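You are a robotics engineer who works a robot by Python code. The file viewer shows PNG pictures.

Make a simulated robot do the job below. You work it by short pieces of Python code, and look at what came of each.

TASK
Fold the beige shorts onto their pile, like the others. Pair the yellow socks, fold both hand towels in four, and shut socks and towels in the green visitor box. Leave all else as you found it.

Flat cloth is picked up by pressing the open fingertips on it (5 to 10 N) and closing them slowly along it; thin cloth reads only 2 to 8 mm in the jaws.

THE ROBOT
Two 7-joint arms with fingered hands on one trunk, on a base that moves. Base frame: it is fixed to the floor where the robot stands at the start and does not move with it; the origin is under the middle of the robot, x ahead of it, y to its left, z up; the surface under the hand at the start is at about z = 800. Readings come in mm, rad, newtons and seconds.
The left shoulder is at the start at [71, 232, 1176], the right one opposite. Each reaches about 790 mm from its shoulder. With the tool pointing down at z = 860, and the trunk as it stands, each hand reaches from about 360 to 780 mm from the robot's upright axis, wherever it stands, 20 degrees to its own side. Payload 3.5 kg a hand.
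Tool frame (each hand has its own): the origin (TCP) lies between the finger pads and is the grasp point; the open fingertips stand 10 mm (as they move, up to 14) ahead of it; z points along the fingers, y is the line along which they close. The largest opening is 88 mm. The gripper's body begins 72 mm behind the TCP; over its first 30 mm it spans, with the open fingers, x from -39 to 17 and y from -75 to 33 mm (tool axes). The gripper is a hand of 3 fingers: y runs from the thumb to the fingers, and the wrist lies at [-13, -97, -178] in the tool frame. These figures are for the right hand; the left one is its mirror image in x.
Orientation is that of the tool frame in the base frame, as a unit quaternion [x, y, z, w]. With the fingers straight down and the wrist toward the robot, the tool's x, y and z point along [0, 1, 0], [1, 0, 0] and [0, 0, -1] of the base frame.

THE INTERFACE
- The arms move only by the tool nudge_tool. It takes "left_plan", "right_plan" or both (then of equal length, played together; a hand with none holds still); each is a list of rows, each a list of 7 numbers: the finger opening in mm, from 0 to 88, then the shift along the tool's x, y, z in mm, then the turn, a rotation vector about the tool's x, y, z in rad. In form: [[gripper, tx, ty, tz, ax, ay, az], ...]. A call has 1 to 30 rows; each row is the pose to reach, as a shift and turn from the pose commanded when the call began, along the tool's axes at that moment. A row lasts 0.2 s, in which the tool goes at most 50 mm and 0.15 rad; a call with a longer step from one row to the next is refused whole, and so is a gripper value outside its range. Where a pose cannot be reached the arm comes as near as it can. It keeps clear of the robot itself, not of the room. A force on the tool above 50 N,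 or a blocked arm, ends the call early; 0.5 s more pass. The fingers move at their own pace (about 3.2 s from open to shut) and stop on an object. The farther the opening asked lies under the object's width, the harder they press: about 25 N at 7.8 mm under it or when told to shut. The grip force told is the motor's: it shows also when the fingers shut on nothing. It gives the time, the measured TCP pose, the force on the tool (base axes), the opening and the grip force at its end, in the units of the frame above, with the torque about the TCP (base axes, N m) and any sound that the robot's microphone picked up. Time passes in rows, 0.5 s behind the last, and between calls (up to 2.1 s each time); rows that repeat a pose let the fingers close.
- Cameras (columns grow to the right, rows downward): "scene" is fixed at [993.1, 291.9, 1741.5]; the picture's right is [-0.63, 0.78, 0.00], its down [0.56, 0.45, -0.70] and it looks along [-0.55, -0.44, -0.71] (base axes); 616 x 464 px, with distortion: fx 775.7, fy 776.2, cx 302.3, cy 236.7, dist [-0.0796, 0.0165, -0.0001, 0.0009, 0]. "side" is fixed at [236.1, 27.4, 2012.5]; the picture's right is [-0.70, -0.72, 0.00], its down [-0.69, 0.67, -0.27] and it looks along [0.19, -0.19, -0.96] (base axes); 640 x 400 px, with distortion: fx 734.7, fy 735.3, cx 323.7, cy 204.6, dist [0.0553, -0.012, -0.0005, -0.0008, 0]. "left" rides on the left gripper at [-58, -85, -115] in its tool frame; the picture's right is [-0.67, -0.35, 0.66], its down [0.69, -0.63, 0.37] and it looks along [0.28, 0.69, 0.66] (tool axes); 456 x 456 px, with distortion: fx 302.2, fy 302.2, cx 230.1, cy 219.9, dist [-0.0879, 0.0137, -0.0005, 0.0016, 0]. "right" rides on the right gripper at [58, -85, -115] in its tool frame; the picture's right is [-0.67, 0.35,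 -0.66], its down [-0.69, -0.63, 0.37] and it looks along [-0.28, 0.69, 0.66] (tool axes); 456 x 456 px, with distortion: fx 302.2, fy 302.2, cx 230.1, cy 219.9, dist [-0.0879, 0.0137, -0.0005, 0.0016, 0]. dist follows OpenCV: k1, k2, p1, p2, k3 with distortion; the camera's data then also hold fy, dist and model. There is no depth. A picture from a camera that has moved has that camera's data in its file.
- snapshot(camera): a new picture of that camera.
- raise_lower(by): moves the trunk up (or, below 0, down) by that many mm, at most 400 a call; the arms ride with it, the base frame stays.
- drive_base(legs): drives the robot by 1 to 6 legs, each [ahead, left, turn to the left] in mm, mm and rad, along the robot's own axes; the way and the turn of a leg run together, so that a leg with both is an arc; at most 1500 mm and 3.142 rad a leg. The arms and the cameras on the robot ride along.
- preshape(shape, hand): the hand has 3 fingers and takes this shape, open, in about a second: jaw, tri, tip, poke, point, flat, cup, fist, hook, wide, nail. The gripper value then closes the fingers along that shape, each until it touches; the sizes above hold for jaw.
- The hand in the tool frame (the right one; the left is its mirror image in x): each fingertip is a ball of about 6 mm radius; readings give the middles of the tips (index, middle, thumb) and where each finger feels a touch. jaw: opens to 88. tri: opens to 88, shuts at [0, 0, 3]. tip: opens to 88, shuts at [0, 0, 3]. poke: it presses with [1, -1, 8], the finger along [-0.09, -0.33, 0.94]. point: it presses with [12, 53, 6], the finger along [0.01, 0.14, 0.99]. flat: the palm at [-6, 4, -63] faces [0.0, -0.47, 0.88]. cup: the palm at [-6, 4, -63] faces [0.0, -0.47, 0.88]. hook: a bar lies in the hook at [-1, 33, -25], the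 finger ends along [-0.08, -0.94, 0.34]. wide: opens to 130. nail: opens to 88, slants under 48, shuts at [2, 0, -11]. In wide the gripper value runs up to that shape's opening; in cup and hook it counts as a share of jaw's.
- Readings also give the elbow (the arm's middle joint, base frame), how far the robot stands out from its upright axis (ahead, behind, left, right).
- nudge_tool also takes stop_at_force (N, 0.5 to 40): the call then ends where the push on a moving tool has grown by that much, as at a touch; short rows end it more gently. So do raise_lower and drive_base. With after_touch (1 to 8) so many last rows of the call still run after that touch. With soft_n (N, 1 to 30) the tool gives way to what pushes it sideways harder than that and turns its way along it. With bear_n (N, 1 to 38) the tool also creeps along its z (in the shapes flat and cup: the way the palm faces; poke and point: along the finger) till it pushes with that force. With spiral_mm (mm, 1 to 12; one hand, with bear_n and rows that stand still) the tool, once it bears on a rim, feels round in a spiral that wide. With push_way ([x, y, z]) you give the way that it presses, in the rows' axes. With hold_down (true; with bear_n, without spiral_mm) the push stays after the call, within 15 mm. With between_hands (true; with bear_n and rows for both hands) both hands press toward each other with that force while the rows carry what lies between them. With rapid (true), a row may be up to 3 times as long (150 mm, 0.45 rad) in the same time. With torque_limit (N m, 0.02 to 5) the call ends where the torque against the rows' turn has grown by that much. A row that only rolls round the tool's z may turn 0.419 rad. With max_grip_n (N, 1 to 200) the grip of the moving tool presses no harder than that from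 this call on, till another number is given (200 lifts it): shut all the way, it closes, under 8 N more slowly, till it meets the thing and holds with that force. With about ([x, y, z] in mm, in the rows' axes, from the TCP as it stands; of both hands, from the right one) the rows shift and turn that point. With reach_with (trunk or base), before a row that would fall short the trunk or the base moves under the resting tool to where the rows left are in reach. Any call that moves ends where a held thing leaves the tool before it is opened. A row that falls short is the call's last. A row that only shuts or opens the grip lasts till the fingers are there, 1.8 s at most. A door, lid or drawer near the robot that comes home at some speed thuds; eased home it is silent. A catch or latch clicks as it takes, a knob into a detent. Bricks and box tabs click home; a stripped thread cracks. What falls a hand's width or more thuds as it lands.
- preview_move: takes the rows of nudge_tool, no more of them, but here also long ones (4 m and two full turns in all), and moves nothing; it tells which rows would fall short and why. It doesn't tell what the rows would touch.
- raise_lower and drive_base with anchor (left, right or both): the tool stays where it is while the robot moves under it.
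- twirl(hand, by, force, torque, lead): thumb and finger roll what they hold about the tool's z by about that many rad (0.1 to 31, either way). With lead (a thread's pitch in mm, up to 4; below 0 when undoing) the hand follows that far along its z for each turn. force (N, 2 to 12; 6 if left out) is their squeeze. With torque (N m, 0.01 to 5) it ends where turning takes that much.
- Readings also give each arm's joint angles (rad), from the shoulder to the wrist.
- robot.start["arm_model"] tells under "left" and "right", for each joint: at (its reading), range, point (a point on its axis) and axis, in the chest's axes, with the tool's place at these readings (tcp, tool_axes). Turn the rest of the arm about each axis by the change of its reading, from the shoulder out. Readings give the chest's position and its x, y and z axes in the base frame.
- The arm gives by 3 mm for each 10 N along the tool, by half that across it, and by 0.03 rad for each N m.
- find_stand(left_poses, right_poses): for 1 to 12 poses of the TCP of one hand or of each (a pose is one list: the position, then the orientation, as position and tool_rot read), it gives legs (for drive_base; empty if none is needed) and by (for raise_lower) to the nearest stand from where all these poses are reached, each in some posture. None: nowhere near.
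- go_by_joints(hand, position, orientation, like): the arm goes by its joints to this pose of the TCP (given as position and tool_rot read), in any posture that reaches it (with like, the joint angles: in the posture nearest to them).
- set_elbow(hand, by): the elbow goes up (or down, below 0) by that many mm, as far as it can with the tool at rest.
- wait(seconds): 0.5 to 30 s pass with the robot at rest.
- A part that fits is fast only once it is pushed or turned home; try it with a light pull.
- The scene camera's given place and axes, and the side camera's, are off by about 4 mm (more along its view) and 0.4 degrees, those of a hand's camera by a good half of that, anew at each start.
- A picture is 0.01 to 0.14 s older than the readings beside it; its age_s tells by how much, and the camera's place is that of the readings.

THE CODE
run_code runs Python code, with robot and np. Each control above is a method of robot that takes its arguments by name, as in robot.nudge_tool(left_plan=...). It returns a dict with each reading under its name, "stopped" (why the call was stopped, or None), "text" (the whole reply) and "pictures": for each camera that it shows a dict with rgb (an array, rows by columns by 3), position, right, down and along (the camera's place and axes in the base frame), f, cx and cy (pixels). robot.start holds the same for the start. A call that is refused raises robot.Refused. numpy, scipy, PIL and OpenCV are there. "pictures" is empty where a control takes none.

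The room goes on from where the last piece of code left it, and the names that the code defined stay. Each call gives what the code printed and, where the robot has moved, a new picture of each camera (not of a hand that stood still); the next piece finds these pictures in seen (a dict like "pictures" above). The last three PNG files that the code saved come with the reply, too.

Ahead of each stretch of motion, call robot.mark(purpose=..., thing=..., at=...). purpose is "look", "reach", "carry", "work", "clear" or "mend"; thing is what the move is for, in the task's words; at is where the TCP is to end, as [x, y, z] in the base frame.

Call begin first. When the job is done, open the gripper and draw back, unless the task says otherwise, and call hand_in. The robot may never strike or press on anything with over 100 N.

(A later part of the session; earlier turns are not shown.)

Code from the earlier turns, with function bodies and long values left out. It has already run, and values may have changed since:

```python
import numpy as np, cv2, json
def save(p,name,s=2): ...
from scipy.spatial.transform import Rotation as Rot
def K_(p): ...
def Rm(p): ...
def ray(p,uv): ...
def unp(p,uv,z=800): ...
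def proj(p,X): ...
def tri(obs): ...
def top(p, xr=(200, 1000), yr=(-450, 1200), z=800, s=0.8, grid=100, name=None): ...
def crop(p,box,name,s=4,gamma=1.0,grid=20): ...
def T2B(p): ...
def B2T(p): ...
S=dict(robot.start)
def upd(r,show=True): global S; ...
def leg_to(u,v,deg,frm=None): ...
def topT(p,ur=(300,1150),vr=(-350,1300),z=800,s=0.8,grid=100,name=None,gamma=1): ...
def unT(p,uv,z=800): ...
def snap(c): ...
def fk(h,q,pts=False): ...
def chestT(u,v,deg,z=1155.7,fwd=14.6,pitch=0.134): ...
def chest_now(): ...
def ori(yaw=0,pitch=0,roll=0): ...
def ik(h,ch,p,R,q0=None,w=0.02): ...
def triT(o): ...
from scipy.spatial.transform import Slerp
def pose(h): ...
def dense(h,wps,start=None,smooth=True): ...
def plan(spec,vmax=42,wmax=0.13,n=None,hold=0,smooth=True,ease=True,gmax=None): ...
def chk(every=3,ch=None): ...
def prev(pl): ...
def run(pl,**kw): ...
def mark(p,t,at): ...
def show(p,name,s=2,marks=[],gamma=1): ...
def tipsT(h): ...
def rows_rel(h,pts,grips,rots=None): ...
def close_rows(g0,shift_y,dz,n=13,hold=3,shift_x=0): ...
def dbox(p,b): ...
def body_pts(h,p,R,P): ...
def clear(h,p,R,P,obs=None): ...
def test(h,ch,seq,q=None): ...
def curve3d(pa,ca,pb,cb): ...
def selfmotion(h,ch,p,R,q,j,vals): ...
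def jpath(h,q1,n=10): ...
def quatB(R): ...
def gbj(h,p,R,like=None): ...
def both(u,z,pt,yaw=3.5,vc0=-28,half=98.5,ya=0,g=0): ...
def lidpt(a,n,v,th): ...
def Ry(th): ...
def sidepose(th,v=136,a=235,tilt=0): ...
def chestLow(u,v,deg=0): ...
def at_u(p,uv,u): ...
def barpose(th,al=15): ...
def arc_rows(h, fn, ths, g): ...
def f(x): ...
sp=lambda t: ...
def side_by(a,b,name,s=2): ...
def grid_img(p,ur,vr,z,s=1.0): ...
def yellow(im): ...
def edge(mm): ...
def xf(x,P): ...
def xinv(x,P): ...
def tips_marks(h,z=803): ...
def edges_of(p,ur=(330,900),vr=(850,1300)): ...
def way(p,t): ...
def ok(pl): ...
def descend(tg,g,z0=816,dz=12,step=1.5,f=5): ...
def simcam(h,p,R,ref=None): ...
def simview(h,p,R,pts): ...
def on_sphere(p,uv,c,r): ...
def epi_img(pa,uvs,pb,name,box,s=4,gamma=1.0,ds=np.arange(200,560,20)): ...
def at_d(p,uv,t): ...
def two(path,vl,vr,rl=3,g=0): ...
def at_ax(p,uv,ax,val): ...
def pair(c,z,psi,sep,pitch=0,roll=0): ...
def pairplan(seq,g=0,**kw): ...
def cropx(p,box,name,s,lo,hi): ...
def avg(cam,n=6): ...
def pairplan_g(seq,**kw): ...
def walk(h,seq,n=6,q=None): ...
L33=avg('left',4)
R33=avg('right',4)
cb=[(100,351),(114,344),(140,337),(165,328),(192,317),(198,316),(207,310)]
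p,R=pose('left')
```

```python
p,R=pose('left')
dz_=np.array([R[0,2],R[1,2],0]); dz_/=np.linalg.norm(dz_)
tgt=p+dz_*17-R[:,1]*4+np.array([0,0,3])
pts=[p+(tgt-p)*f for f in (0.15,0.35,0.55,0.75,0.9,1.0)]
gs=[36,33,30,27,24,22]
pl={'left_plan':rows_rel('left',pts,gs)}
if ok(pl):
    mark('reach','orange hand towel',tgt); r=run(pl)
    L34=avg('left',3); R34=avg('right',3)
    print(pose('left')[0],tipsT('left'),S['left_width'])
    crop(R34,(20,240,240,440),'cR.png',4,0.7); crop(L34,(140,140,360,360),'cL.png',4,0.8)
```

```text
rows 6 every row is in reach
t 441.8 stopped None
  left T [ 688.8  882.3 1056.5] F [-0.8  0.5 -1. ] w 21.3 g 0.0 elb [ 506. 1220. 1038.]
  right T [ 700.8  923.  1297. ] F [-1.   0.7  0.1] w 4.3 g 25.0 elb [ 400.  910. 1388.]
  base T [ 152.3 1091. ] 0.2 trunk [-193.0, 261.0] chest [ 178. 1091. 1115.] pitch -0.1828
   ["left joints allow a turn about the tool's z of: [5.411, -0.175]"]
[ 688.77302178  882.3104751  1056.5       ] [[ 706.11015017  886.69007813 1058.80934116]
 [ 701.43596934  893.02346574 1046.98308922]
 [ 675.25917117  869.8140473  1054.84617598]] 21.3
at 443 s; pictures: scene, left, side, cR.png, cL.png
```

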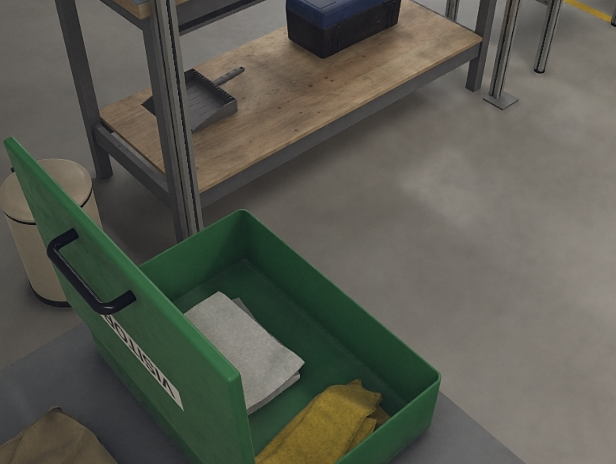

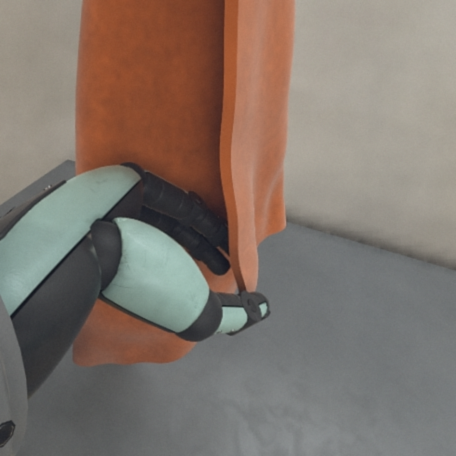

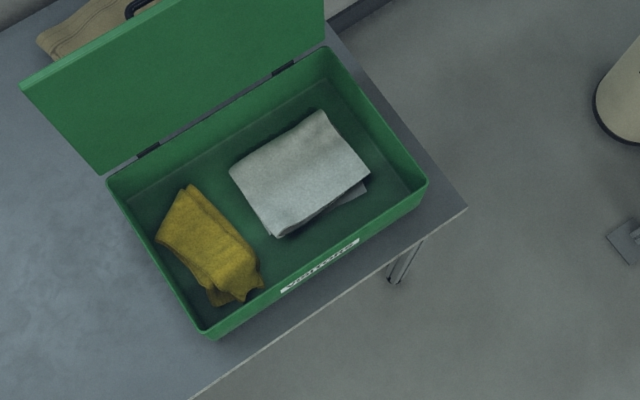

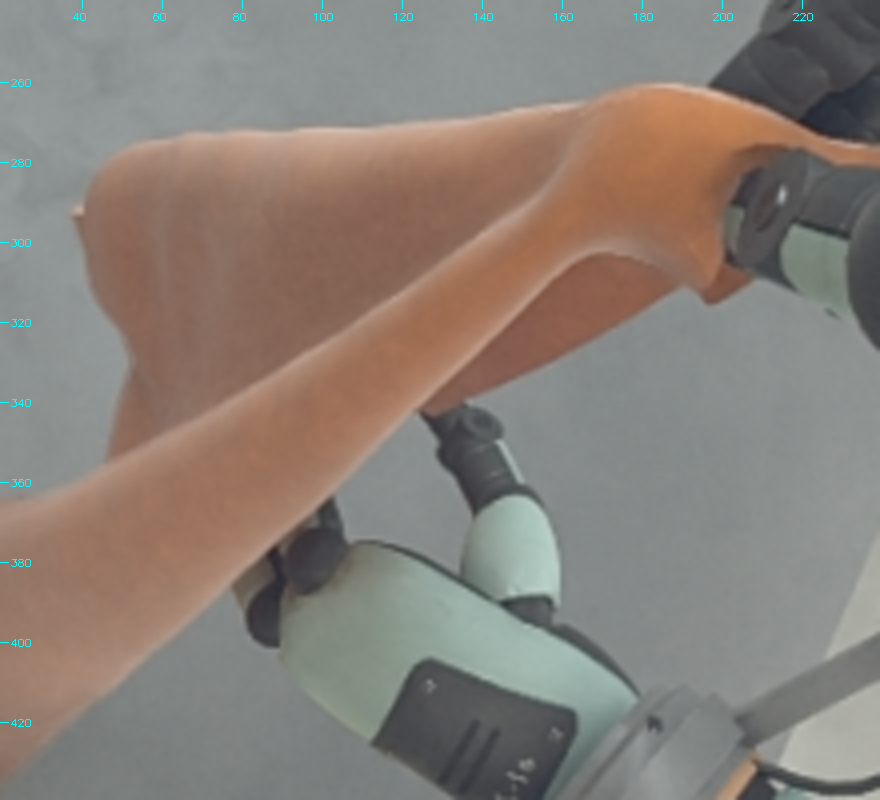

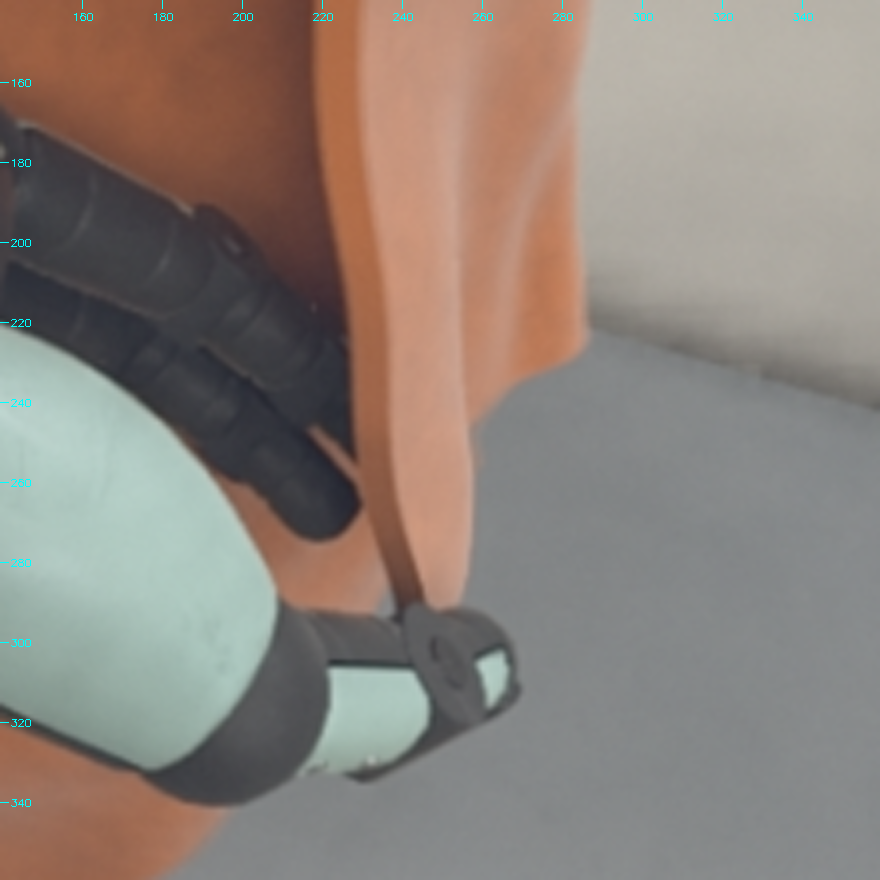

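```python
cb=[(105,350),(124,343),(140,338),(160,329),(175,321),(190,312)]
curve3d(L34,[(245,292),(239,265),(237,240),(234,200),(230,160),(232,100),(238,30)],R34,cb)
p,R=pose('left')
for t in range(120,190,10):
    X=at_d(L34,(238,255),t); print(t,X.round(),(R.T@(X-p)).round(1),proj(R34,T2B(X))[0].round())
print(B2T(L34['position']),S['left_fingertips'])
```

```text
(245, 292) [ 676.  879. 1060.] 0.1 [127. 342.]
(239, 265) [ 679.  885. 1073.] 0.1 [127. 342.]
(237, 240) [ 680.  888. 1086.] 0.1 [128. 342.]
(234, 200) [ 681.  894. 1104.] 0.1 [131. 341.]
(230, 160) [ 683.  898. 1120.] 0.0 [133. 340.]
(232, 100) [ 683.  902. 1141.] 0.0 [140. 338.]
(238, 30) [ 683.  904. 1161.] 0.1 [148. 334.]
120 [ 670.  886. 1087.] [-17.3 -13.  -28.4] [137. 346.]
130 [ 678.  886. 1080.] [-13.9  -6.9 -21.2] [129. 343.]
140 [ 685.  886. 1073.] [-10.4  -0.9 -14.1] [122. 340.]
150 [ 692.  887. 1066.] [-7.   5.2 -6.9] [115. 337.]
160 [ 699.  887. 1059.] [-3.5 11.3  0.3] [108. 334.]
170 [ 707.  887. 1052.] [-0.1 17.3  7.5] [101. 331.]
180 [ 714.  887. 1045.] [ 3.3 23.4 14.6] [ 95. 328.]
[ 583.9228811   884.19143228 1170.        ] [[-5.4, 16.8, 3.7], [8.8, 16.5, 4.0], [-0.2, -18.2, 3.2]]
at 443 s; pictures: none, as the robot has not moved
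```

```python
p,R=pose('left')
tgt=p+dz_*9+R[:,1]*6
pts=[p+(tgt-p)*f for f in (0.25,0.5,0.75,1.0)]
gs=[26,29,32,34]
pl={'left_plan':rows_rel('left',pts,gs)}
if ok(pl):
    mark('reach','orange hand towel',tgt); r=run(pl)
    L35=avg('left',3); R35=avg('right',3)
    print(pose('left')[0],tipsT('left'),S['left_width'])
    crop(R35,(20,240,240,440),'cR.png',4,0.7); crop(L35,(140,140,360,360),'cL.png',4,0.8)
```

```text
rows 4 every row is in reach
t 445.1 stopped None
  left T [ 698.3  878.6 1056.6] F [-0.2  1.3 -1.2] w 32.7 g 0.0 elb [ 509. 1219. 1047.]
  right T [ 700.9  923.  1297. ] F [-1.1  0.8  0.1] w 4.3 g 25.0 elb [ 400.  910. 1387.]
  base T [ 152.3 1091. ] 0.2 trunk [-193.0, 261.0] chest [ 179. 1091. 1115.] pitch -0.1834
   ["left joints allow a turn about the tool's z of: [5.236, -0.349]"]
[ 698.34672163  878.58565683 1056.6       ] [[ 720.52102786  886.51758014 1058.18894176]
 [ 717.02079657  892.70204862 1046.06166958]
 [ 681.16705963  863.82444894 1054.73829243]] 32.7
at 446 s; pictures: scene, left, side, cR.png, cL.png
```

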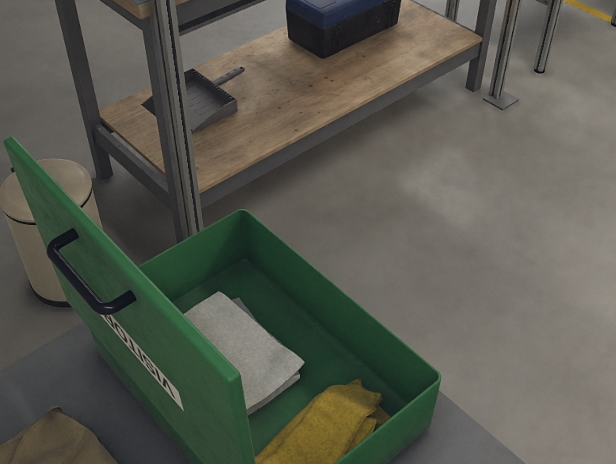

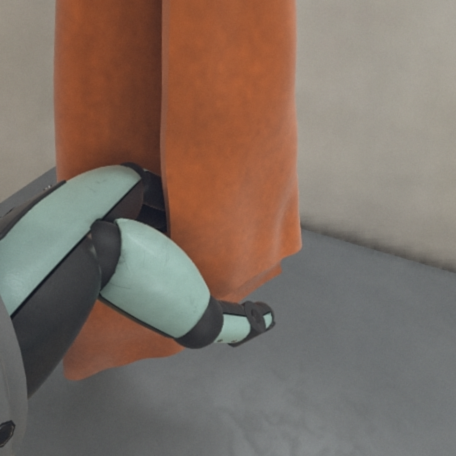

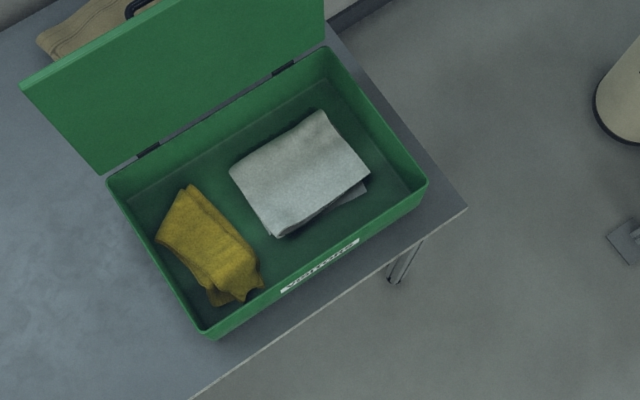

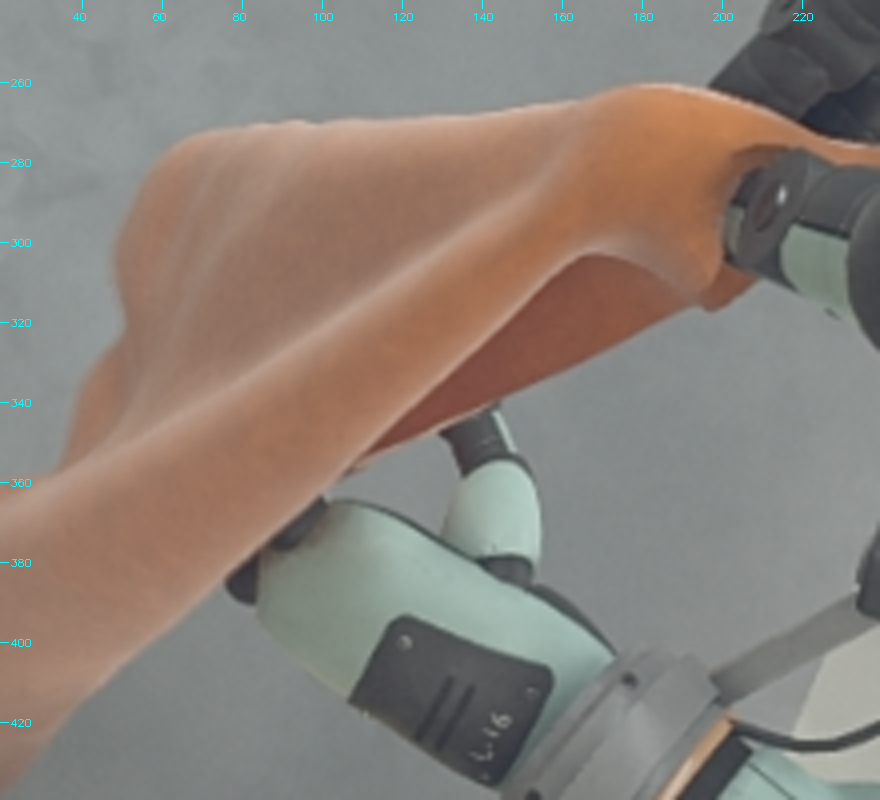

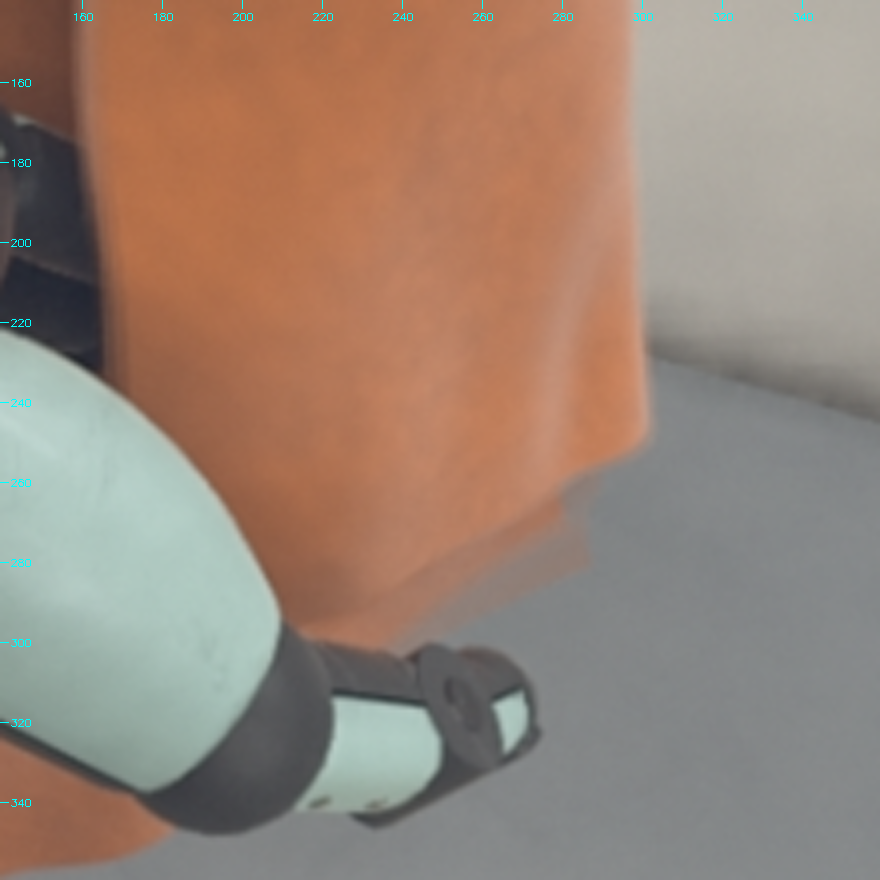

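```python
cb=[(100,360),(112,353),(130,346),(150,338),(175,326),(192,316)]
curve3d(L35,[(168,235),(165,200),(160,160),(162,100),(163,30)],R35,cb)
p,R=pose('left')
for px in [(168,235),(215,298),(240,286),(270,268)]:
  print(px)
  for t in range(130,190,10):
    X=at_d(L35,px,t); print('  ',t,X.round(),(R.T@(X-p)).round(1),proj(R35,T2B(X))[0].round())
```

```text
(168, 235) [ 688.  914. 1079.] 0.0 [104. 357.]
(165, 200) [ 689.  917. 1096.] 0.0 [107. 356.]
(160, 160) [ 691.  921. 1113.] 0.0 [109. 355.]
(162, 100) [ 690.  921. 1136.] 0.0 [119. 350.]
(163, 30) [ 689.  922. 1157.] 0.1 [128. 347.]
(168, 235)
   130 [ 685.  913. 1082.] [ -0.2   8.1 -44.4] [109. 358.]
   140 [ 692.  916. 1075.] [  4.2  15.3 -39.1] [100. 357.]
   150 [ 699.  918. 1069.] [  8.7  22.5 -33.7] [ 91. 355.]
   160 [ 706.  921. 1062.] [ 13.2  29.7 -28.4] [ 83. 354.]
   170 [ 713.  923. 1055.] [ 17.7  36.8 -23.1] [ 74. 353.]
   180 [ 719.  926. 1048.] [ 22.1  44.  -17.8] [ 66. 351.]
(215, 298)
   130 [ 673.  887. 1066.] [  4.  -16.5 -22.7] [127. 348.]
   140 [ 679.  887. 1058.] [  8.8 -11.2 -15.7] [121. 346.]
   150 [ 685.  888. 1050.] [13.6 -5.9 -8.7] [114. 345.]
   160 [ 691.  888. 1042.] [18.4 -0.6 -1.7] [108. 343.]
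   170 [ 697.  889. 1035.] [23.2  4.7  5.3] [101. 341.]
   180 [ 703.  889. 1027.] [28.  10.  12.3] [ 95. 340.]
(240, 286)
   130 [ 679.  878. 1071.] [ -5.9 -16.2 -16.8] [130. 338.]
   140 [ 686.  878. 1064.] [ -1.9 -10.9  -9.3] [123. 335.]
   150 [ 692.  878. 1056.] [ 2.1 -5.6 -1.9] [117. 333.]
   160 [ 699.  878. 1048.] [ 6.2 -0.3  5.6] [111. 330.]
   170 [ 705.  877. 1041.] [10.2  5.  13. ] [105. 328.]
   180 [ 712.  877. 1033.] [14.2 10.3 20.5] [ 99. 326.]
(270, 268)
   130 [ 687.  868. 1079.] [-19.5 -15.7 -11. ] [133. 325.]
   140 [ 694.  867. 1072.] [-16.5 -10.3  -3.1] [127. 322.]
   150 [ 701.  866. 1065.] [-13.5  -4.9   4.8] [121. 318.]
   160 [ 708.  865. 1058.] [-10.5   0.4  12.7] [115. 315.]
   170 [ 715.  864. 1051.] [-7.6  5.8 20.6] [109. 312.]
   180 [ 722.  863. 1044.] [-4.6 11.1 28.5] [103. 309.]
at 446 s; pictures: none, as the robot has not moved
```

```python
p,R=pose('left')
tgt=p-dz_*12+R[:,1]*5
fs=[0.25,0.5,0.7,0.85,0.95,1,1,1,1,1]
gs=[31,27,23,19,14,9,4,0,0,0]
pl={'left_plan':rows_rel('left',[p+(tgt-p)*f for f in fs],gs)}
if ok(pl):
    mark('reach','orange hand towel',tgt); r=run(pl)
    L36=avg('left',3); R36=avg('right',3)
    print(pose('left')[0],S['left_width'],S.get('left_touch'))
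    crop(R36,(20,240,240,440),'cR.png',4,0.7); crop(L36,(140,140,360,360),'cL.png',4,0.8)
```

```text
rows 10 every row is in reach
t 448.9 stopped None
  left T [ 696.1  891.4 1056.7] F [-0.9  0.7 -0.8] w 4.4 g 25.2 elb [ 510. 1229. 1039.]
  right T [ 700.8  923.1 1296.9] F [-1.   0.6 -0.3] w 4.3 g 25.1 elb [ 400.  910. 1387.]
  base T [ 152.3 1091. ] 0.2 trunk [-193.0, 261.0] chest [ 179. 1091. 1115.] pitch -0.1832
   ['left_mean force: [-0.84, 0.7, -0.99]', 'right_mean force: [-0.92, 0.94, -0.14]', "left joints allow a turn about the tool's z of: [6.109, -0.349]"]
[ 696.13399814  891.39595951 1056.7       ] 4.4 [[-1.2, 9.0, 2.7], [8.5, 9.9, 2.0], [1.1, -4.5, 1.1]]
at 450 s; pictures: scene, left, side, cR.png, cL.png
```

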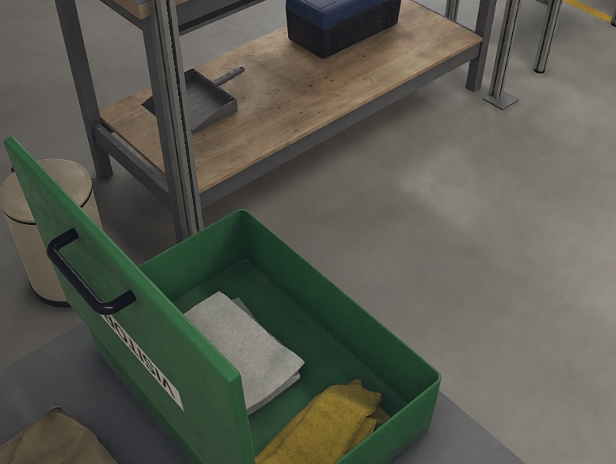

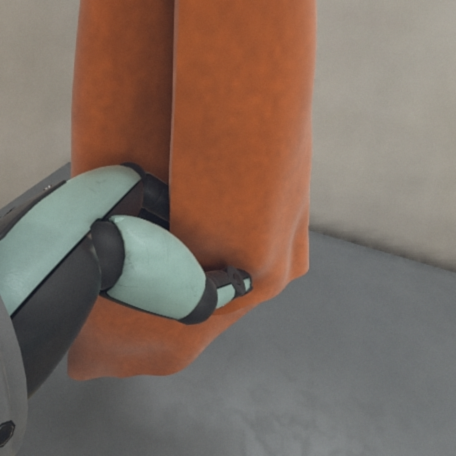

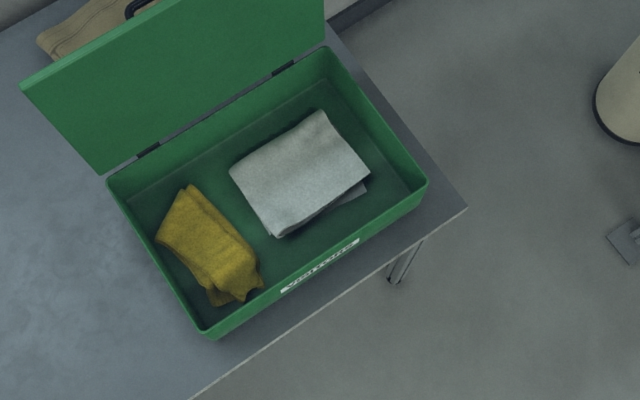

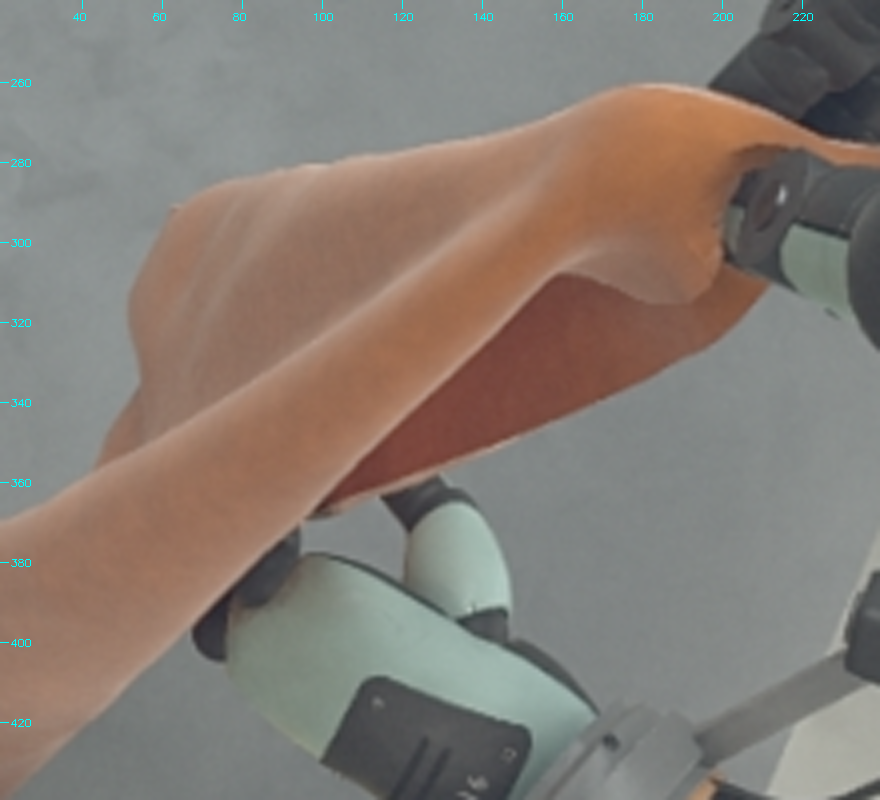

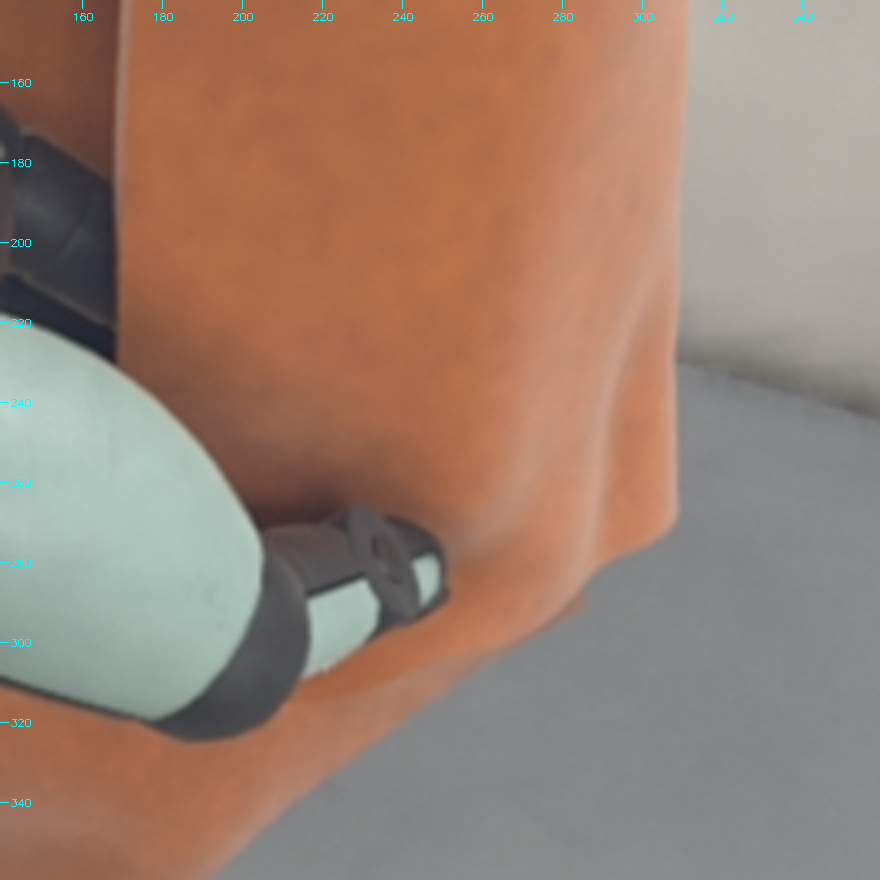

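```python
R36=avg('right',6); crop(R36,(120,220,300,380),'cR.png',5,0.7); show(R36,'R36.png',2,gamma=0.8)
print(S['right_fingertips']); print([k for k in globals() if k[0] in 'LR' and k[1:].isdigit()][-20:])
```

```text
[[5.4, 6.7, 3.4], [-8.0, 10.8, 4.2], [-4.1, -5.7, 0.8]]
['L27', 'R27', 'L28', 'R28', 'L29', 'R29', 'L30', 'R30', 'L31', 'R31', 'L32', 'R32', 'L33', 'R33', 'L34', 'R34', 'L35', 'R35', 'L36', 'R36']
at 450 s; pictures: cR.png, R36.png
```

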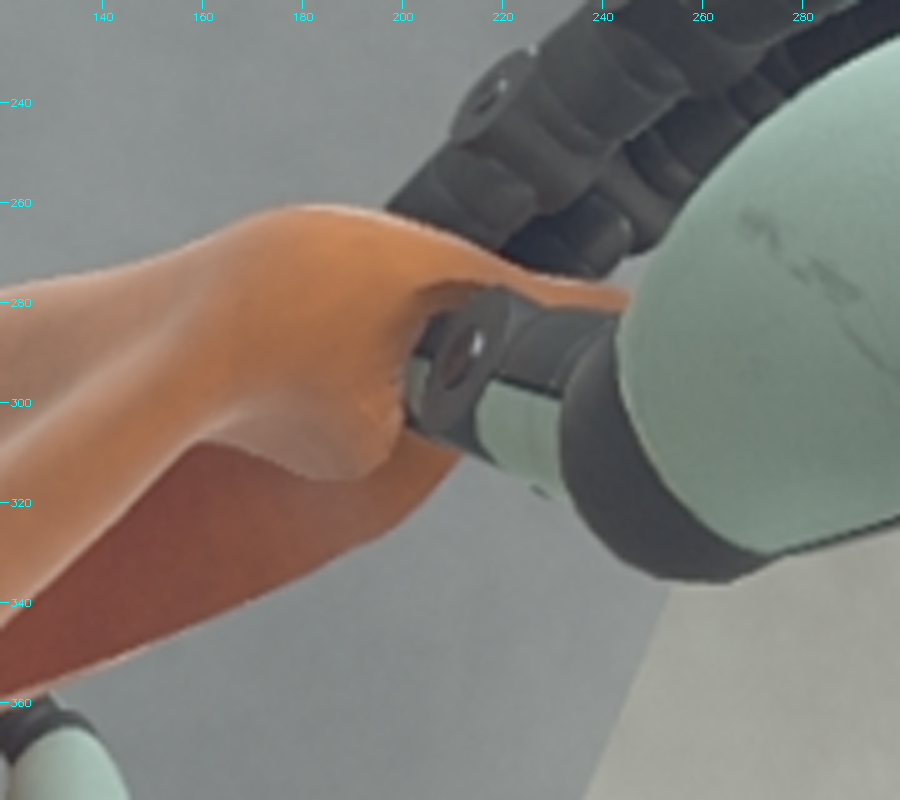

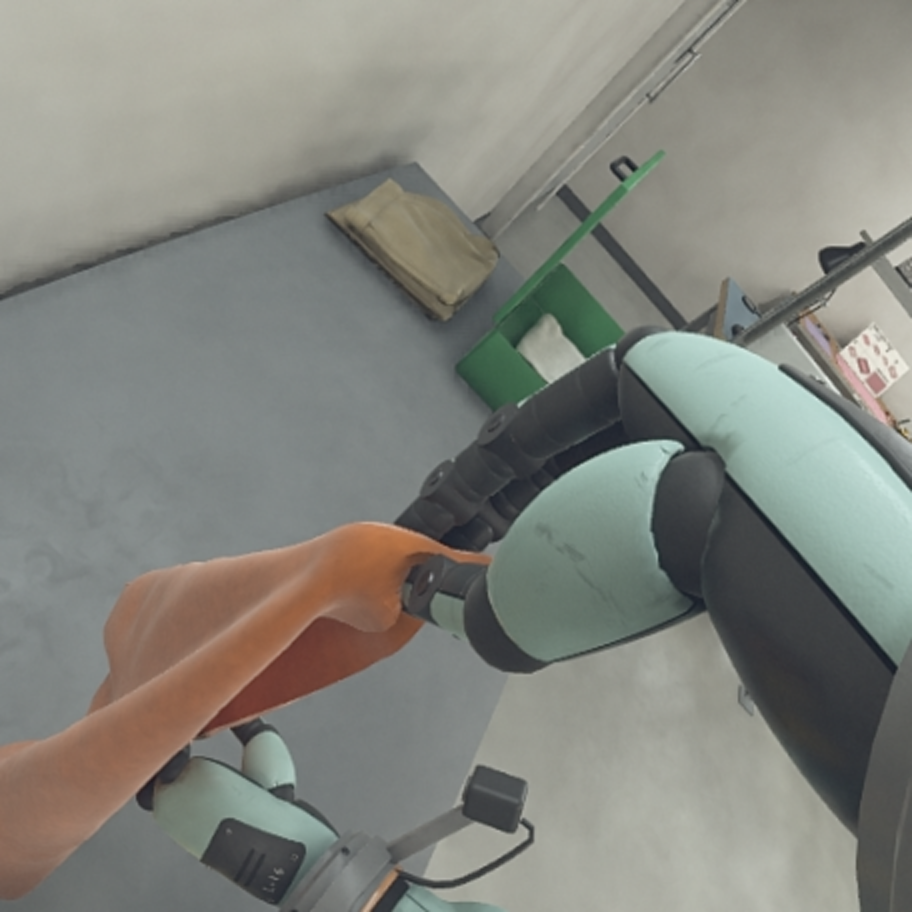

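```python
def simwalk(h,ch_,start,seq,q,n=5,verbose=False):
    p0,R0_=start; worst=0; out=[]
    for p,R in seq:
        sl=Slerp([0,1],Rot.from_matrix([R0_,R])); w=0
        for f in np.linspace(0,1,n+1)[1:]:
            q,e,er,P=ik(h,ch_,p0+(np.array(p)-p0)*f,sl(f).as_matrix(),q); w=max(w,e,er*100)
        p0,R0_=np.array(p,float),R; out.append(round(w,1))
        if verbose: print(h,np.round(p),round(w,1),q.round(2),'el',P[3].round(),'wr',P[5].round())
    return out,q
chN=chest_now(); print(chN[0], chestLow(152,1091)[0])
qR=np.array(S['right_joint angles'])
def layR(psi,s0,s1,c1=(600,540)):
    d=np.array([np.cos(np.radians(psi)),np.sin(np.radians(psi))]); x=np.array([-d[1],d[0]])
    pts=[]
    for f,z in [(1,1190),(0.78,1150),(0.55,1090),(0.33,1010),(0.15,920),(0,825)]:
        c=np.array(c1)+d*s0*f; pts.append(np.r_[c-x*116,z])
    return pts
for bu in (112,152):
  ch_=chestLow(bu,545)
  for yaw,pitch,roll in [(-72,0,0),(-72,-15,0),(-72,-15,20),(-72,0,20),(-72,0,-20),(-60,-10,0),(-85,-15,0)]:
    for c1 in [(560,530),(600,540)]:
        pts=layR(18,300,0,c1); R=ori(yaw,pitch,roll)
        p,Rn=pose('right'); st=(p+np.array([bu-152,545-1091,-60]),Rn)
        o,q=simwalk('right',ch_,st,[(a,R) for a in pts],qR)
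        print(bu,yaw,pitch,roll,c1,o,q.round(2))
```

```text
[ 178.62119405 1090.9218666  1114.7       ] [ 207.  1091.  1047.5]
112 -72 0 0 (560, 530) [np.float64(75.4), np.float64(67.9), np.float64(29.6), np.float64(0.0), np.float64(0.0), np.float64(0.0)] [ 1.78  0.75 -1.5   1.92 -2.83  2.55 -1.38]
112 -72 0 0 (600, 540) [np.float64(94.0), np.float64(86.3), np.float64(47.8), np.float64(5.1), np.float64(0.0), np.float64(0.0)] [ 1.79  0.7  -1.49  1.74 -2.83  2.5  -1.47]
112 -72 -15 0 (560, 530) [np.float64(77.6), np.float64(70.1), np.float64(31.3), np.float64(0.0), np.float64(0.0), np.float64(0.0)] [ 1.62  0.88 -1.27  1.96 -2.69  2.37 -1.36]
112 -72 -15 0 (600, 540) [np.float64(96.1), np.float64(88.4), np.float64(49.5), np.float64(6.1), np.float64(0.0), np.float64(0.0)] [ 1.7   0.83 -1.36  1.78 -2.58  2.22 -1.37]
112 -72 -15 20 (560, 530) [np.float64(47.4), np.float64(39.6), np.float64(0.6), np.float64(0.0), np.float64(0.0), np.float64(0.0)] [ 1.8   0.98 -1.57  2.21 -2.63  1.96 -0.71]
112 -72 -15 20 (600, 540) [np.float64(66.7), np.float64(58.6), np.float64(18.9), np.float64(0.0), np.float64(0.0), np.float64(0.0)] [ 1.83  0.93 -1.59  2.04 -2.57  1.87 -0.77]
112 -72 0 20 (560, 530) [np.float64(45.1), np.float64(37.4), np.float64(0.0), np.float64(0.0), np.float64(0.0), np.float64(0.0)] [ 1.89  0.8  -1.69  2.16 -2.82  2.27 -0.81]
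112 -72 0 20 (600, 540) [np.float64(64.6), np.float64(56.5), np.float64(17.1), np.float64(0.0), np.float64(0.0), np.float64(0.0)] [ 1.9   0.77 -1.68  1.99 -2.78  2.18 -0.88]
112 -72 0 -20 (560, 530) [np.float64(106.2), np.float64(98.9), np.float64(60.9), np.float64(15.6), np.float64(0.0), np.float64(0.0)] [ 2.04  0.62 -1.84  1.63 -2.21  2.25 -1.48]
112 -72 0 -20 (600, 540) [np.float64(123.9), np.float64(116.5), np.float64(79.0), np.float64(36.2), np.float64(22.3), np.float64(0.0)] [ 1.97  0.56 -1.75  1.41 -2.4   2.39 -1.71]
112 -60 -10 0 (560, 530) [np.float64(70.7), np.float64(63.1), np.float64(24.4), np.float64(0.0), np.float64(0.0), np.float64(0.0)] [ 1.72  0.88 -1.42  2.01 -2.67  2.25 -1.41]
112 -60 -10 0 (600, 540) [np.float64(89.4), np.float64(81.6), np.float64(42.6), np.float64(0.0), np.float64(0.0), np.float64(0.0)] [ 1.78  0.83 -1.47  1.83 -2.59  2.14 -1.45]
112 -85 -15 0 (560, 530) [np.float64(83.0), np.float64(75.5), np.float64(36.8), np.float64(0.0), np.float64(0.0), np.float64(0.0)] [ 1.55  0.83 -1.17  1.91 -2.83  2.58 -1.33]
112 -85 -15 0 (600, 540) [np.float64(101.3), np.float64(93.7), np.float64(55.0), np.float64(11.5), np.float64(0.0), np.float64(0.0)] [ 1.63  0.78 -1.26  1.73 -2.7   2.42 -1.32]
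152 -72 0 0 (560, 530) [np.float64(59.6), np.float64(52.2), np.float64(13.2), np.float64(0.0), np.float64(0.0), np.float64(0.0)] [ 1.78  0.76 -1.5   2.07 -2.83  2.62 -1.29]
152 -72 0 0 (600, 540) [np.float64(77.4), np.float64(69.9), np.float64(31.6), np.float64(0.0), np.float64(0.0), np.float64(0.0)] [ 1.79  0.72 -1.5   1.9  -2.83  2.56 -1.38]
152 -72 -15 0 (560, 530) [np.float64(61.6), np.float64(54.1), np.float64(14.5), np.float64(0.0), np.float64(0.0), np.float64(0.0)] [ 1.54  0.88 -1.19  2.12 -2.82  2.54 -1.37]
152 -72 -15 0 (600, 540) [np.float64(79.3), np.float64(71.7), np.float64(33.0), np.float64(0.0), np.float64(0.0), np.float64(0.0)] [ 1.63  0.85 -1.28  1.95 -2.68  2.36 -1.34]
152 -72 -15 20 (560, 530) [np.float64(30.8), np.float64(23.3), np.float64(0.0), np.float64(0.0), np.float64(0.0), np.float64(0.0)] [ 1.79  0.98 -1.56  2.34 -2.68  2.06 -0.64]
152 -72 -15 20 (600, 540) [np.float64(49.0), np.float64(41.3), np.float64(2.3), np.float64(0.0), np.float64(0.0), np.float64(0.0)] [ 1.82  0.94 -1.57  2.19 -2.62  1.97 -0.69]
152 -72 0 20 (560, 530) [np.float64(28.9), np.float64(21.4), np.float64(52.2), np.float64(99.1), np.float64(138.9), np.float64(149.8)] [ 1.81 -0.29 -2.54  0.06 -2.36  2.79 -2.2 ]
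152 -72 0 20 (600, 540) [np.float64(47.1), np.float64(39.4), np.float64(0.8), np.float64(0.0), np.float64(0.0), np.float64(0.0)] [ 1.89  0.77 -1.67  2.13 -2.83  2.3  -0.83]
152 -72 0 -20 (560, 530) [np.float64(91.0), np.float64(83.7), np.float64(44.3), np.float64(0.0), np.float64(0.0), np.float64(0.0)] [ 2.    0.66 -1.76  1.8  -2.27  2.33 -1.38]
152 -72 0 -20 (600, 540) [np.float64(108.2), np.float64(100.9), np.float64(63.0), np.float64(18.1), np.float64(0.0), np.float64(0.0)] [ 2.04  0.59 -1.82  1.61 -2.22  2.28 -1.49]
152 -60 -10 0 (560, 530) [np.float64(54.6), np.float64(47.1), np.float64(7.7), np.float64(0.0), np.float64(0.0), np.float64(0.0)] [ 1.68  0.89 -1.37  2.16 -2.74  2.38 -1.38]
152 -60 -10 0 (600, 540) [np.float64(72.4), np.float64(64.8), np.float64(26.1), np.float64(0.0), np.float64(0.0), np.float64(0.0)] [ 1.74  0.85 -1.42  2.   -2.66  2.26 -1.4 ]
152 -85 -15 0 (560, 530) [np.float64(67.1), np.float64(59.6), np.float64(20.0), np.float64(0.0), np.float64(0.0), np.float64(0.0)] [ 1.52  0.85 -1.17  2.07 -2.83  2.64 -1.24]
152 -85 -15 0 (600, 540) [np.float64(84.7), np.float64(77.1), np.float64(38.5), np.float64(0.0), np.float64(0.0), np.float64(0.0)] [ 1.56  0.8  -1.18  1.9  -2.83  2.59 -1.32]
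at 450 s; pictures: none, as the robot has not moved
```

```python
qL=np.array(S['left_joint angles'])
psi=18; d_=np.array([np.cos(np.radians(psi)),np.sin(np.radians(psi))]); x_=np.array([-d_[1],d_[0]])
cend=np.array([600,540.])
prof=[(255,1185),(225,1150),(185,1125),(130,1080),(75,1020),(30,940),(5,880),(-10,825)]
for bv in (560,590,620):
  ch_=chestLow(152,bv)
  for yaw,pitch,roll in [(-72,-15,25),(-72,-15,35),(-65,-15,35),(-72,-25,35)]:
    p,Rn=pose('right'); st=(p+np.array([0,bv-1091,-60]),Rn)
    o,q=simwalk('right',ch_,st,[(np.r_[cend+d_*s-x_*116,z],ori(yaw,pitch,roll)) for s,z in prof],qR)
    print('R',bv,yaw,pitch,roll,[float(a) for a in o],q.round(2))
  for yaw,p0,p1,roll in [(10,15,30,5),(0,15,30,5),(0,15,10,5),(-10,10,10,10)]:
    p,Rn=pose('left'); st=(p+np.array([0,bv-1091,-60]),Rn)
    o,q=simwalk('left',ch_,st,[(np.r_[cend+d_*s+x_*116,z],ori(yaw,p0+(p1-p0)*i/7,roll)) for i,(s,z) in enumerate(prof)],qL)
    print('L',bv,yaw,p0,p1,roll,[float(a) for a in o],q.round(2))
```

```text
R 560 -72 -15 25 [17.9, 13.7, 0.0, 0.0, 0.0, 0.0, 0.0, 0.0] [ 1.84  1.01 -1.65  2.3  -2.69  1.92 -0.55]
R 560 -72 -15 35 [3.0, 0.0, 0.0, 0.0, 0.0, 0.0, 0.0, 0.0] [ 1.99  0.96 -1.89  2.38 -2.79  1.82 -0.21]
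R 560 -65 -15 35 [0.0, 0.0, 0.0, 0.0, 0.0, 0.0, 0.0, 0.0] [ 2.32  0.85 -2.28  2.4  -2.67  1.38  0.1 ]
R 560 -72 -25 35 [4.2, 0.0, 0.0, 0.0, 0.0, 0.0, 0.0, 0.0] [ 1.92  1.1  -1.82  2.4  -2.72  1.62 -0.17]
L 560 10 15 30 5 [0.0, 0.0, 0.0, 0.0, 0.0, 7.1, 21.6, 32.1] [ 2.94 -0.1  -2.36  2.23  1.77 -1.05  2.97]
L 560 0 15 30 5 [0.0, 0.0, 0.0, 0.0, 0.0, 20.0, 37.3, 37.7] [-0.23 -0.37 -0.73  2.48 -0.55 -1.18  0.39]
L 560 0 15 10 5 [0.0, 0.0, 0.0, 0.0, 0.0, 0.5, 9.9, 10.3] [ 1.44  0.74 -1.32  2.48  1.7  -2.72  2.97]
L 560 -10 10 10 10 [0.0, 0.0, 0.0, 0.0, 0.0, 0.4, 11.4, 12.3] [ 1.24  0.69 -1.15  2.48  1.64 -2.83  2.68]
R 590 -72 -15 25 [13.5, 9.2, 0.0, 0.0, 0.0, 0.0, 0.0, 0.0] [ 1.81  1.12 -1.66  2.35 -2.71  1.88 -0.59]
R 590 -72 -15 35 [0.0, 0.0, 0.0, 0.0, 0.0, 0.0, 0.0, 0.0] [ 2.33  0.9  -2.31  2.41 -2.65  1.42  0.13]
R 590 -65 -15 35 [0.0, 0.0, 0.0, 0.0, 0.0, 0.0, 0.0, 0.0] [ 2.29  0.98 -2.3   2.43 -2.75  1.39  0.02]
R 590 -72 -25 35 [0.3, 0.0, 0.0, 0.0, 0.0, 0.0, 0.0, 0.0] [ 2.11  1.16 -2.08  2.43 -2.68  1.41 -0.04]
L 590 10 15 30 5 [0.0, 0.0, 0.0, 0.0, 0.0, 5.8, 19.3, 28.5] [ 2.94 -0.14 -2.3   2.16  1.83 -1.1   2.97]
L 590 0 15 30 5 [0.0, 0.0, 0.0, 0.0, 0.0, 6.0, 27.0, 27.0] [ 0.73  0.37 -1.11  2.47  0.43 -2.63  2.05]
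L 590 0 15 10 5 [0.0, 0.0, 0.0, 0.0, 0.0, 0.0, 0.0, 2.6] [ 1.8   0.7  -1.62  2.46  1.57 -2.32  2.97]
L 590 -10 10 10 10 [0.0, 0.0, 0.0, 0.0, 0.0, 0.0, 0.2, 0.4] [ 1.37  0.64 -1.27  2.47  1.68 -2.83  2.83]
R 620 -72 -15 25 [9.7, 5.5, 0.0, 0.0, 0.0, 0.0, 0.0, 0.0] [ 1.79  1.23 -1.66  2.38 -2.72  1.82 -0.63]
R 620 -72 -15 35 [0.0, 0.0, 0.0, 0.0, 0.0, 0.0, 0.0, 0.0] [ 2.3   1.03 -2.34  2.44 -2.73  1.42  0.06]
R 620 -65 -15 35 [0.0, 0.0, 0.0, 0.0, 0.0, 0.0, 0.0, 0.0] [ 2.27  1.12 -2.33  2.46 -2.81  1.38 -0.06]
R 620 -72 -25 35 [0.0, 0.0, 0.0, 0.0, 0.0, 0.0, 0.0, 0.0] [ 2.25  1.2  -2.3   2.44 -2.68  1.24  0.03]
L 620 10 15 30 5 [0.0, 0.0, 0.0, 0.0, 0.0, 4.2, 16.6, 24.9] [ 2.94 -0.17 -2.26  2.09  1.88 -1.15  2.97]
L 620 0 15 30 5 [0.0, 0.0, 0.0, 0.0, 0.0, 2.9, 17.8, 17.5] [ 0.82  0.29 -1.16  2.38  0.59 -2.81  2.25]
L 620 0 15 10 5 [0.0, 0.0, 0.0, 0.0, 0.0, 0.0, 0.0, 3.5] [ 2.    0.58 -1.73  2.37  1.57 -2.11  2.97]
L 620 -10 10 10 10 [0.0, 0.0, 0.0, 0.0, 0.0, 0.0, 0.0, 0.0] [ 1.61  0.58 -1.44  2.39  1.64 -2.59  2.86]
at 450 s; pictures: none, as the robot has not moved
```

```python
wr=[((730,925,1297),ori(-80,2,10),0),((775,945,1292),ori(-77,-3,16),0),((825,975,1275),ori(-73,-9,23),0),((867,1007,1248),ori(-70,-15,29),0)]
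wl=[((685,955,1072),ori(26,2,-46),0),((710,1065,1107),ori(17,6,-30),0),((753,1165,1170),ori(10,11,-12),0),((795,1226,1248),ori(5,15,5),0)]
pl=plan({'left':wl,'right':wr},vmax=28,wmax=0.09)
dd=np.linalg.norm(plan.traj['left'][0]-plan.traj['right'][0],axis=1); print(dd.round())
g_=ok(pl); chk(5)
```

```text
[240. 236. 232. 231. 230. 230. 230. 230. 230. 230. 229. 229. 228. 228.
 228. 230. 231.]
rows 17 right hand would fall short: row 10, 11, 12, 13, 14, 15, 16, 17 (row 10: the arm is stretched; short by 14.0 mm and 0.035 rad; no clear posture reaches the last pose from here; it does with the base 100.0 mm ahead and 0.0 to the left; it does with the tool turned by [0.384, -0.332, 0.087] rad about the base axes; with reach_with the robot looks for a place from which the rows are in reach)
left 0 [ 694.  898. 1058.] err 0.0 [ 1.49  0.04 -0.86  1.54  0.79 -1.97  2.89] el [ 513. 1235. 1039.] wr [ 529.  971. 1151.]
left 5 [ 697. 1024. 1092.] err 0.0 [ 1.46  0.36 -0.67  1.82  1.26 -2.19  2.53] el [ 533. 1330. 1057.] wr [ 556. 1094. 1219.]
left 10 [ 741. 1143. 1152.] err 0.0 [ 1.57  0.58 -0.53  1.68  1.54 -2.3   2.07] el [ 534. 1386. 1114.] wr [ 607. 1178. 1299.]
left 15 [ 792. 1223. 1242.] err 0.0 [ 1.81  0.62 -0.52  1.29  1.45 -2.3   1.52] el [ 530. 1375. 1190.] wr [ 653. 1210. 1390.]
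left 16 [ 795. 1226. 1248.] err 0.0 [ 1.83  0.62 -0.53  1.26  1.43 -2.29  1.48] el [ 529. 1373. 1195.] wr [ 656. 1211. 1395.]
right 0 [ 704.  923. 1297.] err 0.0 [ 2.77  0.47 -2.52  0.85 -1.78  2.31 -2.24] el [ 407.  911. 1384.] wr [ 656. 1028. 1464.]
right 5 [ 758.  936. 1295.] err 0.0 [ 2.62  0.44 -2.43  0.58 -1.73  2.19 -2.21] el [ 442.  915. 1353.] wr [ 686. 1016. 1466.]
right 9 [ 801.  960. 1285.] err 2.4 [ 2.39  0.34 -1.73  0.2  -2.39  2.26 -2.33] el [ 477.  941. 1301.] wr [ 708. 1016. 1455.]
right 10 [ 812.  967. 1280.] err 4.0 [ 2.37  0.34 -1.67  0.2  -2.38  2.19 -2.26] el [ 479.  941. 1298.] wr [ 712. 1016. 1449.]
right 11 [ 823.  974. 1276.] err 5.6 [ 2.36  0.34 -1.64  0.2  -2.35  2.12 -2.2 ] el [ 482.  941. 1294.] wr [ 716. 1016. 1442.]
right 12 [ 834.  982. 1270.] err 7.4 [ 2.34  0.34 -1.63  0.2  -2.29  2.05 -2.14] el [ 484.  941. 1290.] wr [ 721. 1016. 1435.]
right 13 [ 845.  990. 1264.] err 9.0 [ 2.33  0.33 -1.63  0.2  -2.23  1.98 -2.08] el [ 487.  941. 1286.] wr [ 726. 1017. 1426.]
right 14 [ 856.  998. 1256.] err 10.5 [ 2.31  0.33 -1.63  0.2  -2.18  1.92 -2.02] el [ 490.  942. 1281.] wr [ 731. 1017. 1416.]
right 15 [ 864. 1005. 1250.] err 11.6 [ 2.29  0.32 -1.63  0.2  -2.13  1.86 -1.97] el [ 492.  942. 1276.] wr [ 735. 1018. 1408.]
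right 16 [ 867. 1007. 1248.] err 12.0 [ 2.29  0.32 -1.62  0.2  -2.12  1.85 -1.96] el [ 492.  942. 1275.] wr [ 737. 1019. 1406.]
at 450 s; pictures: scene, side
```

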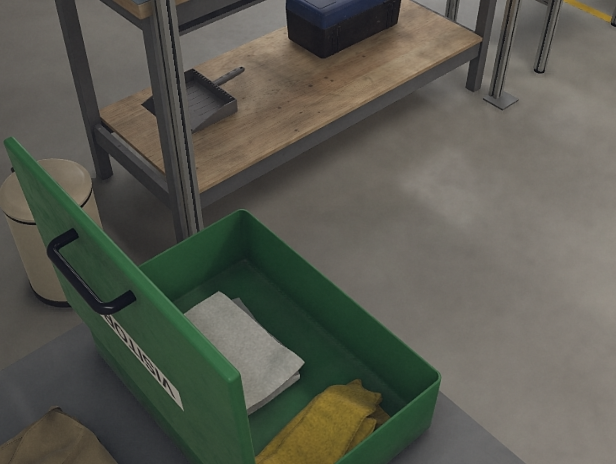

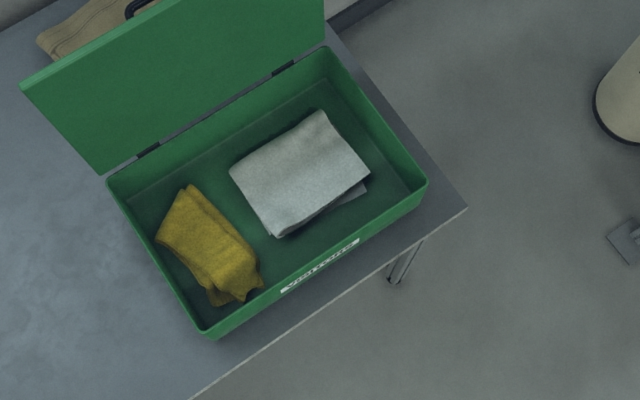

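```python
wr=[((720,922,1297),ori(-80,2,11),0),((752,930,1292),ori(-77,-3,18),0),((790,945,1275),ori(-73,-9,26),0),((826,962,1248),ori(-70,-15,32),0)]
wl=[((675,952,1072),ori(26,2,-46),0),((687,1050,1107),ori(16,6,-30),0),((718,1135,1170),ori(7,11,-12),0),((754,1181,1248),ori(0,15,5),0)]
pl=plan({'left':wl,'right':wr},vmax=26,wmax=0.085)
dd=np.linalg.norm(plan.traj['left'][0]-plan.traj['right'][0],axis=1); print(dd.round())
if ok(pl):
    mark('work','orange hand towel',wl[-1][0]); r=run(pl)
    L37=avg('left',3); R37=avg('right',3); show(L37,'L37.png',2,gamma=0.8); show(R37,'R37.png',2,gamma=0.8)
else: chk(4)
```

```text
[241. 236. 233. 231. 229. 229. 229. 230. 230. 230. 229. 229. 228. 228.
 228. 230. 231.]
rows 17 every row is in reach
t 453.6 stopped None
  left T [ 754.5 1182.  1247.2] F [ 0.4 -0.3 -1. ] w 3.4 g 24.9 elb [ 529. 1367. 1196.]
  right T [ 826.   963.3 1249.1] F [-3.   1.2  1.8] w 4.1 g 24.8 elb [ 465.  839. 1332.]
  base T [ 152.3 1091. ] 0.2 trunk [-193.0, 261.0] chest [ 179. 1092. 1115.] pitch -0.1838
   ["left joints allow a turn about the tool's z of: [1.745, -1.396]", "right joints allow a turn about the tool's z of: [0.175, -1.745]"]
at 455 s; pictures: scene, right, left, side, L37.png, R37.png
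```

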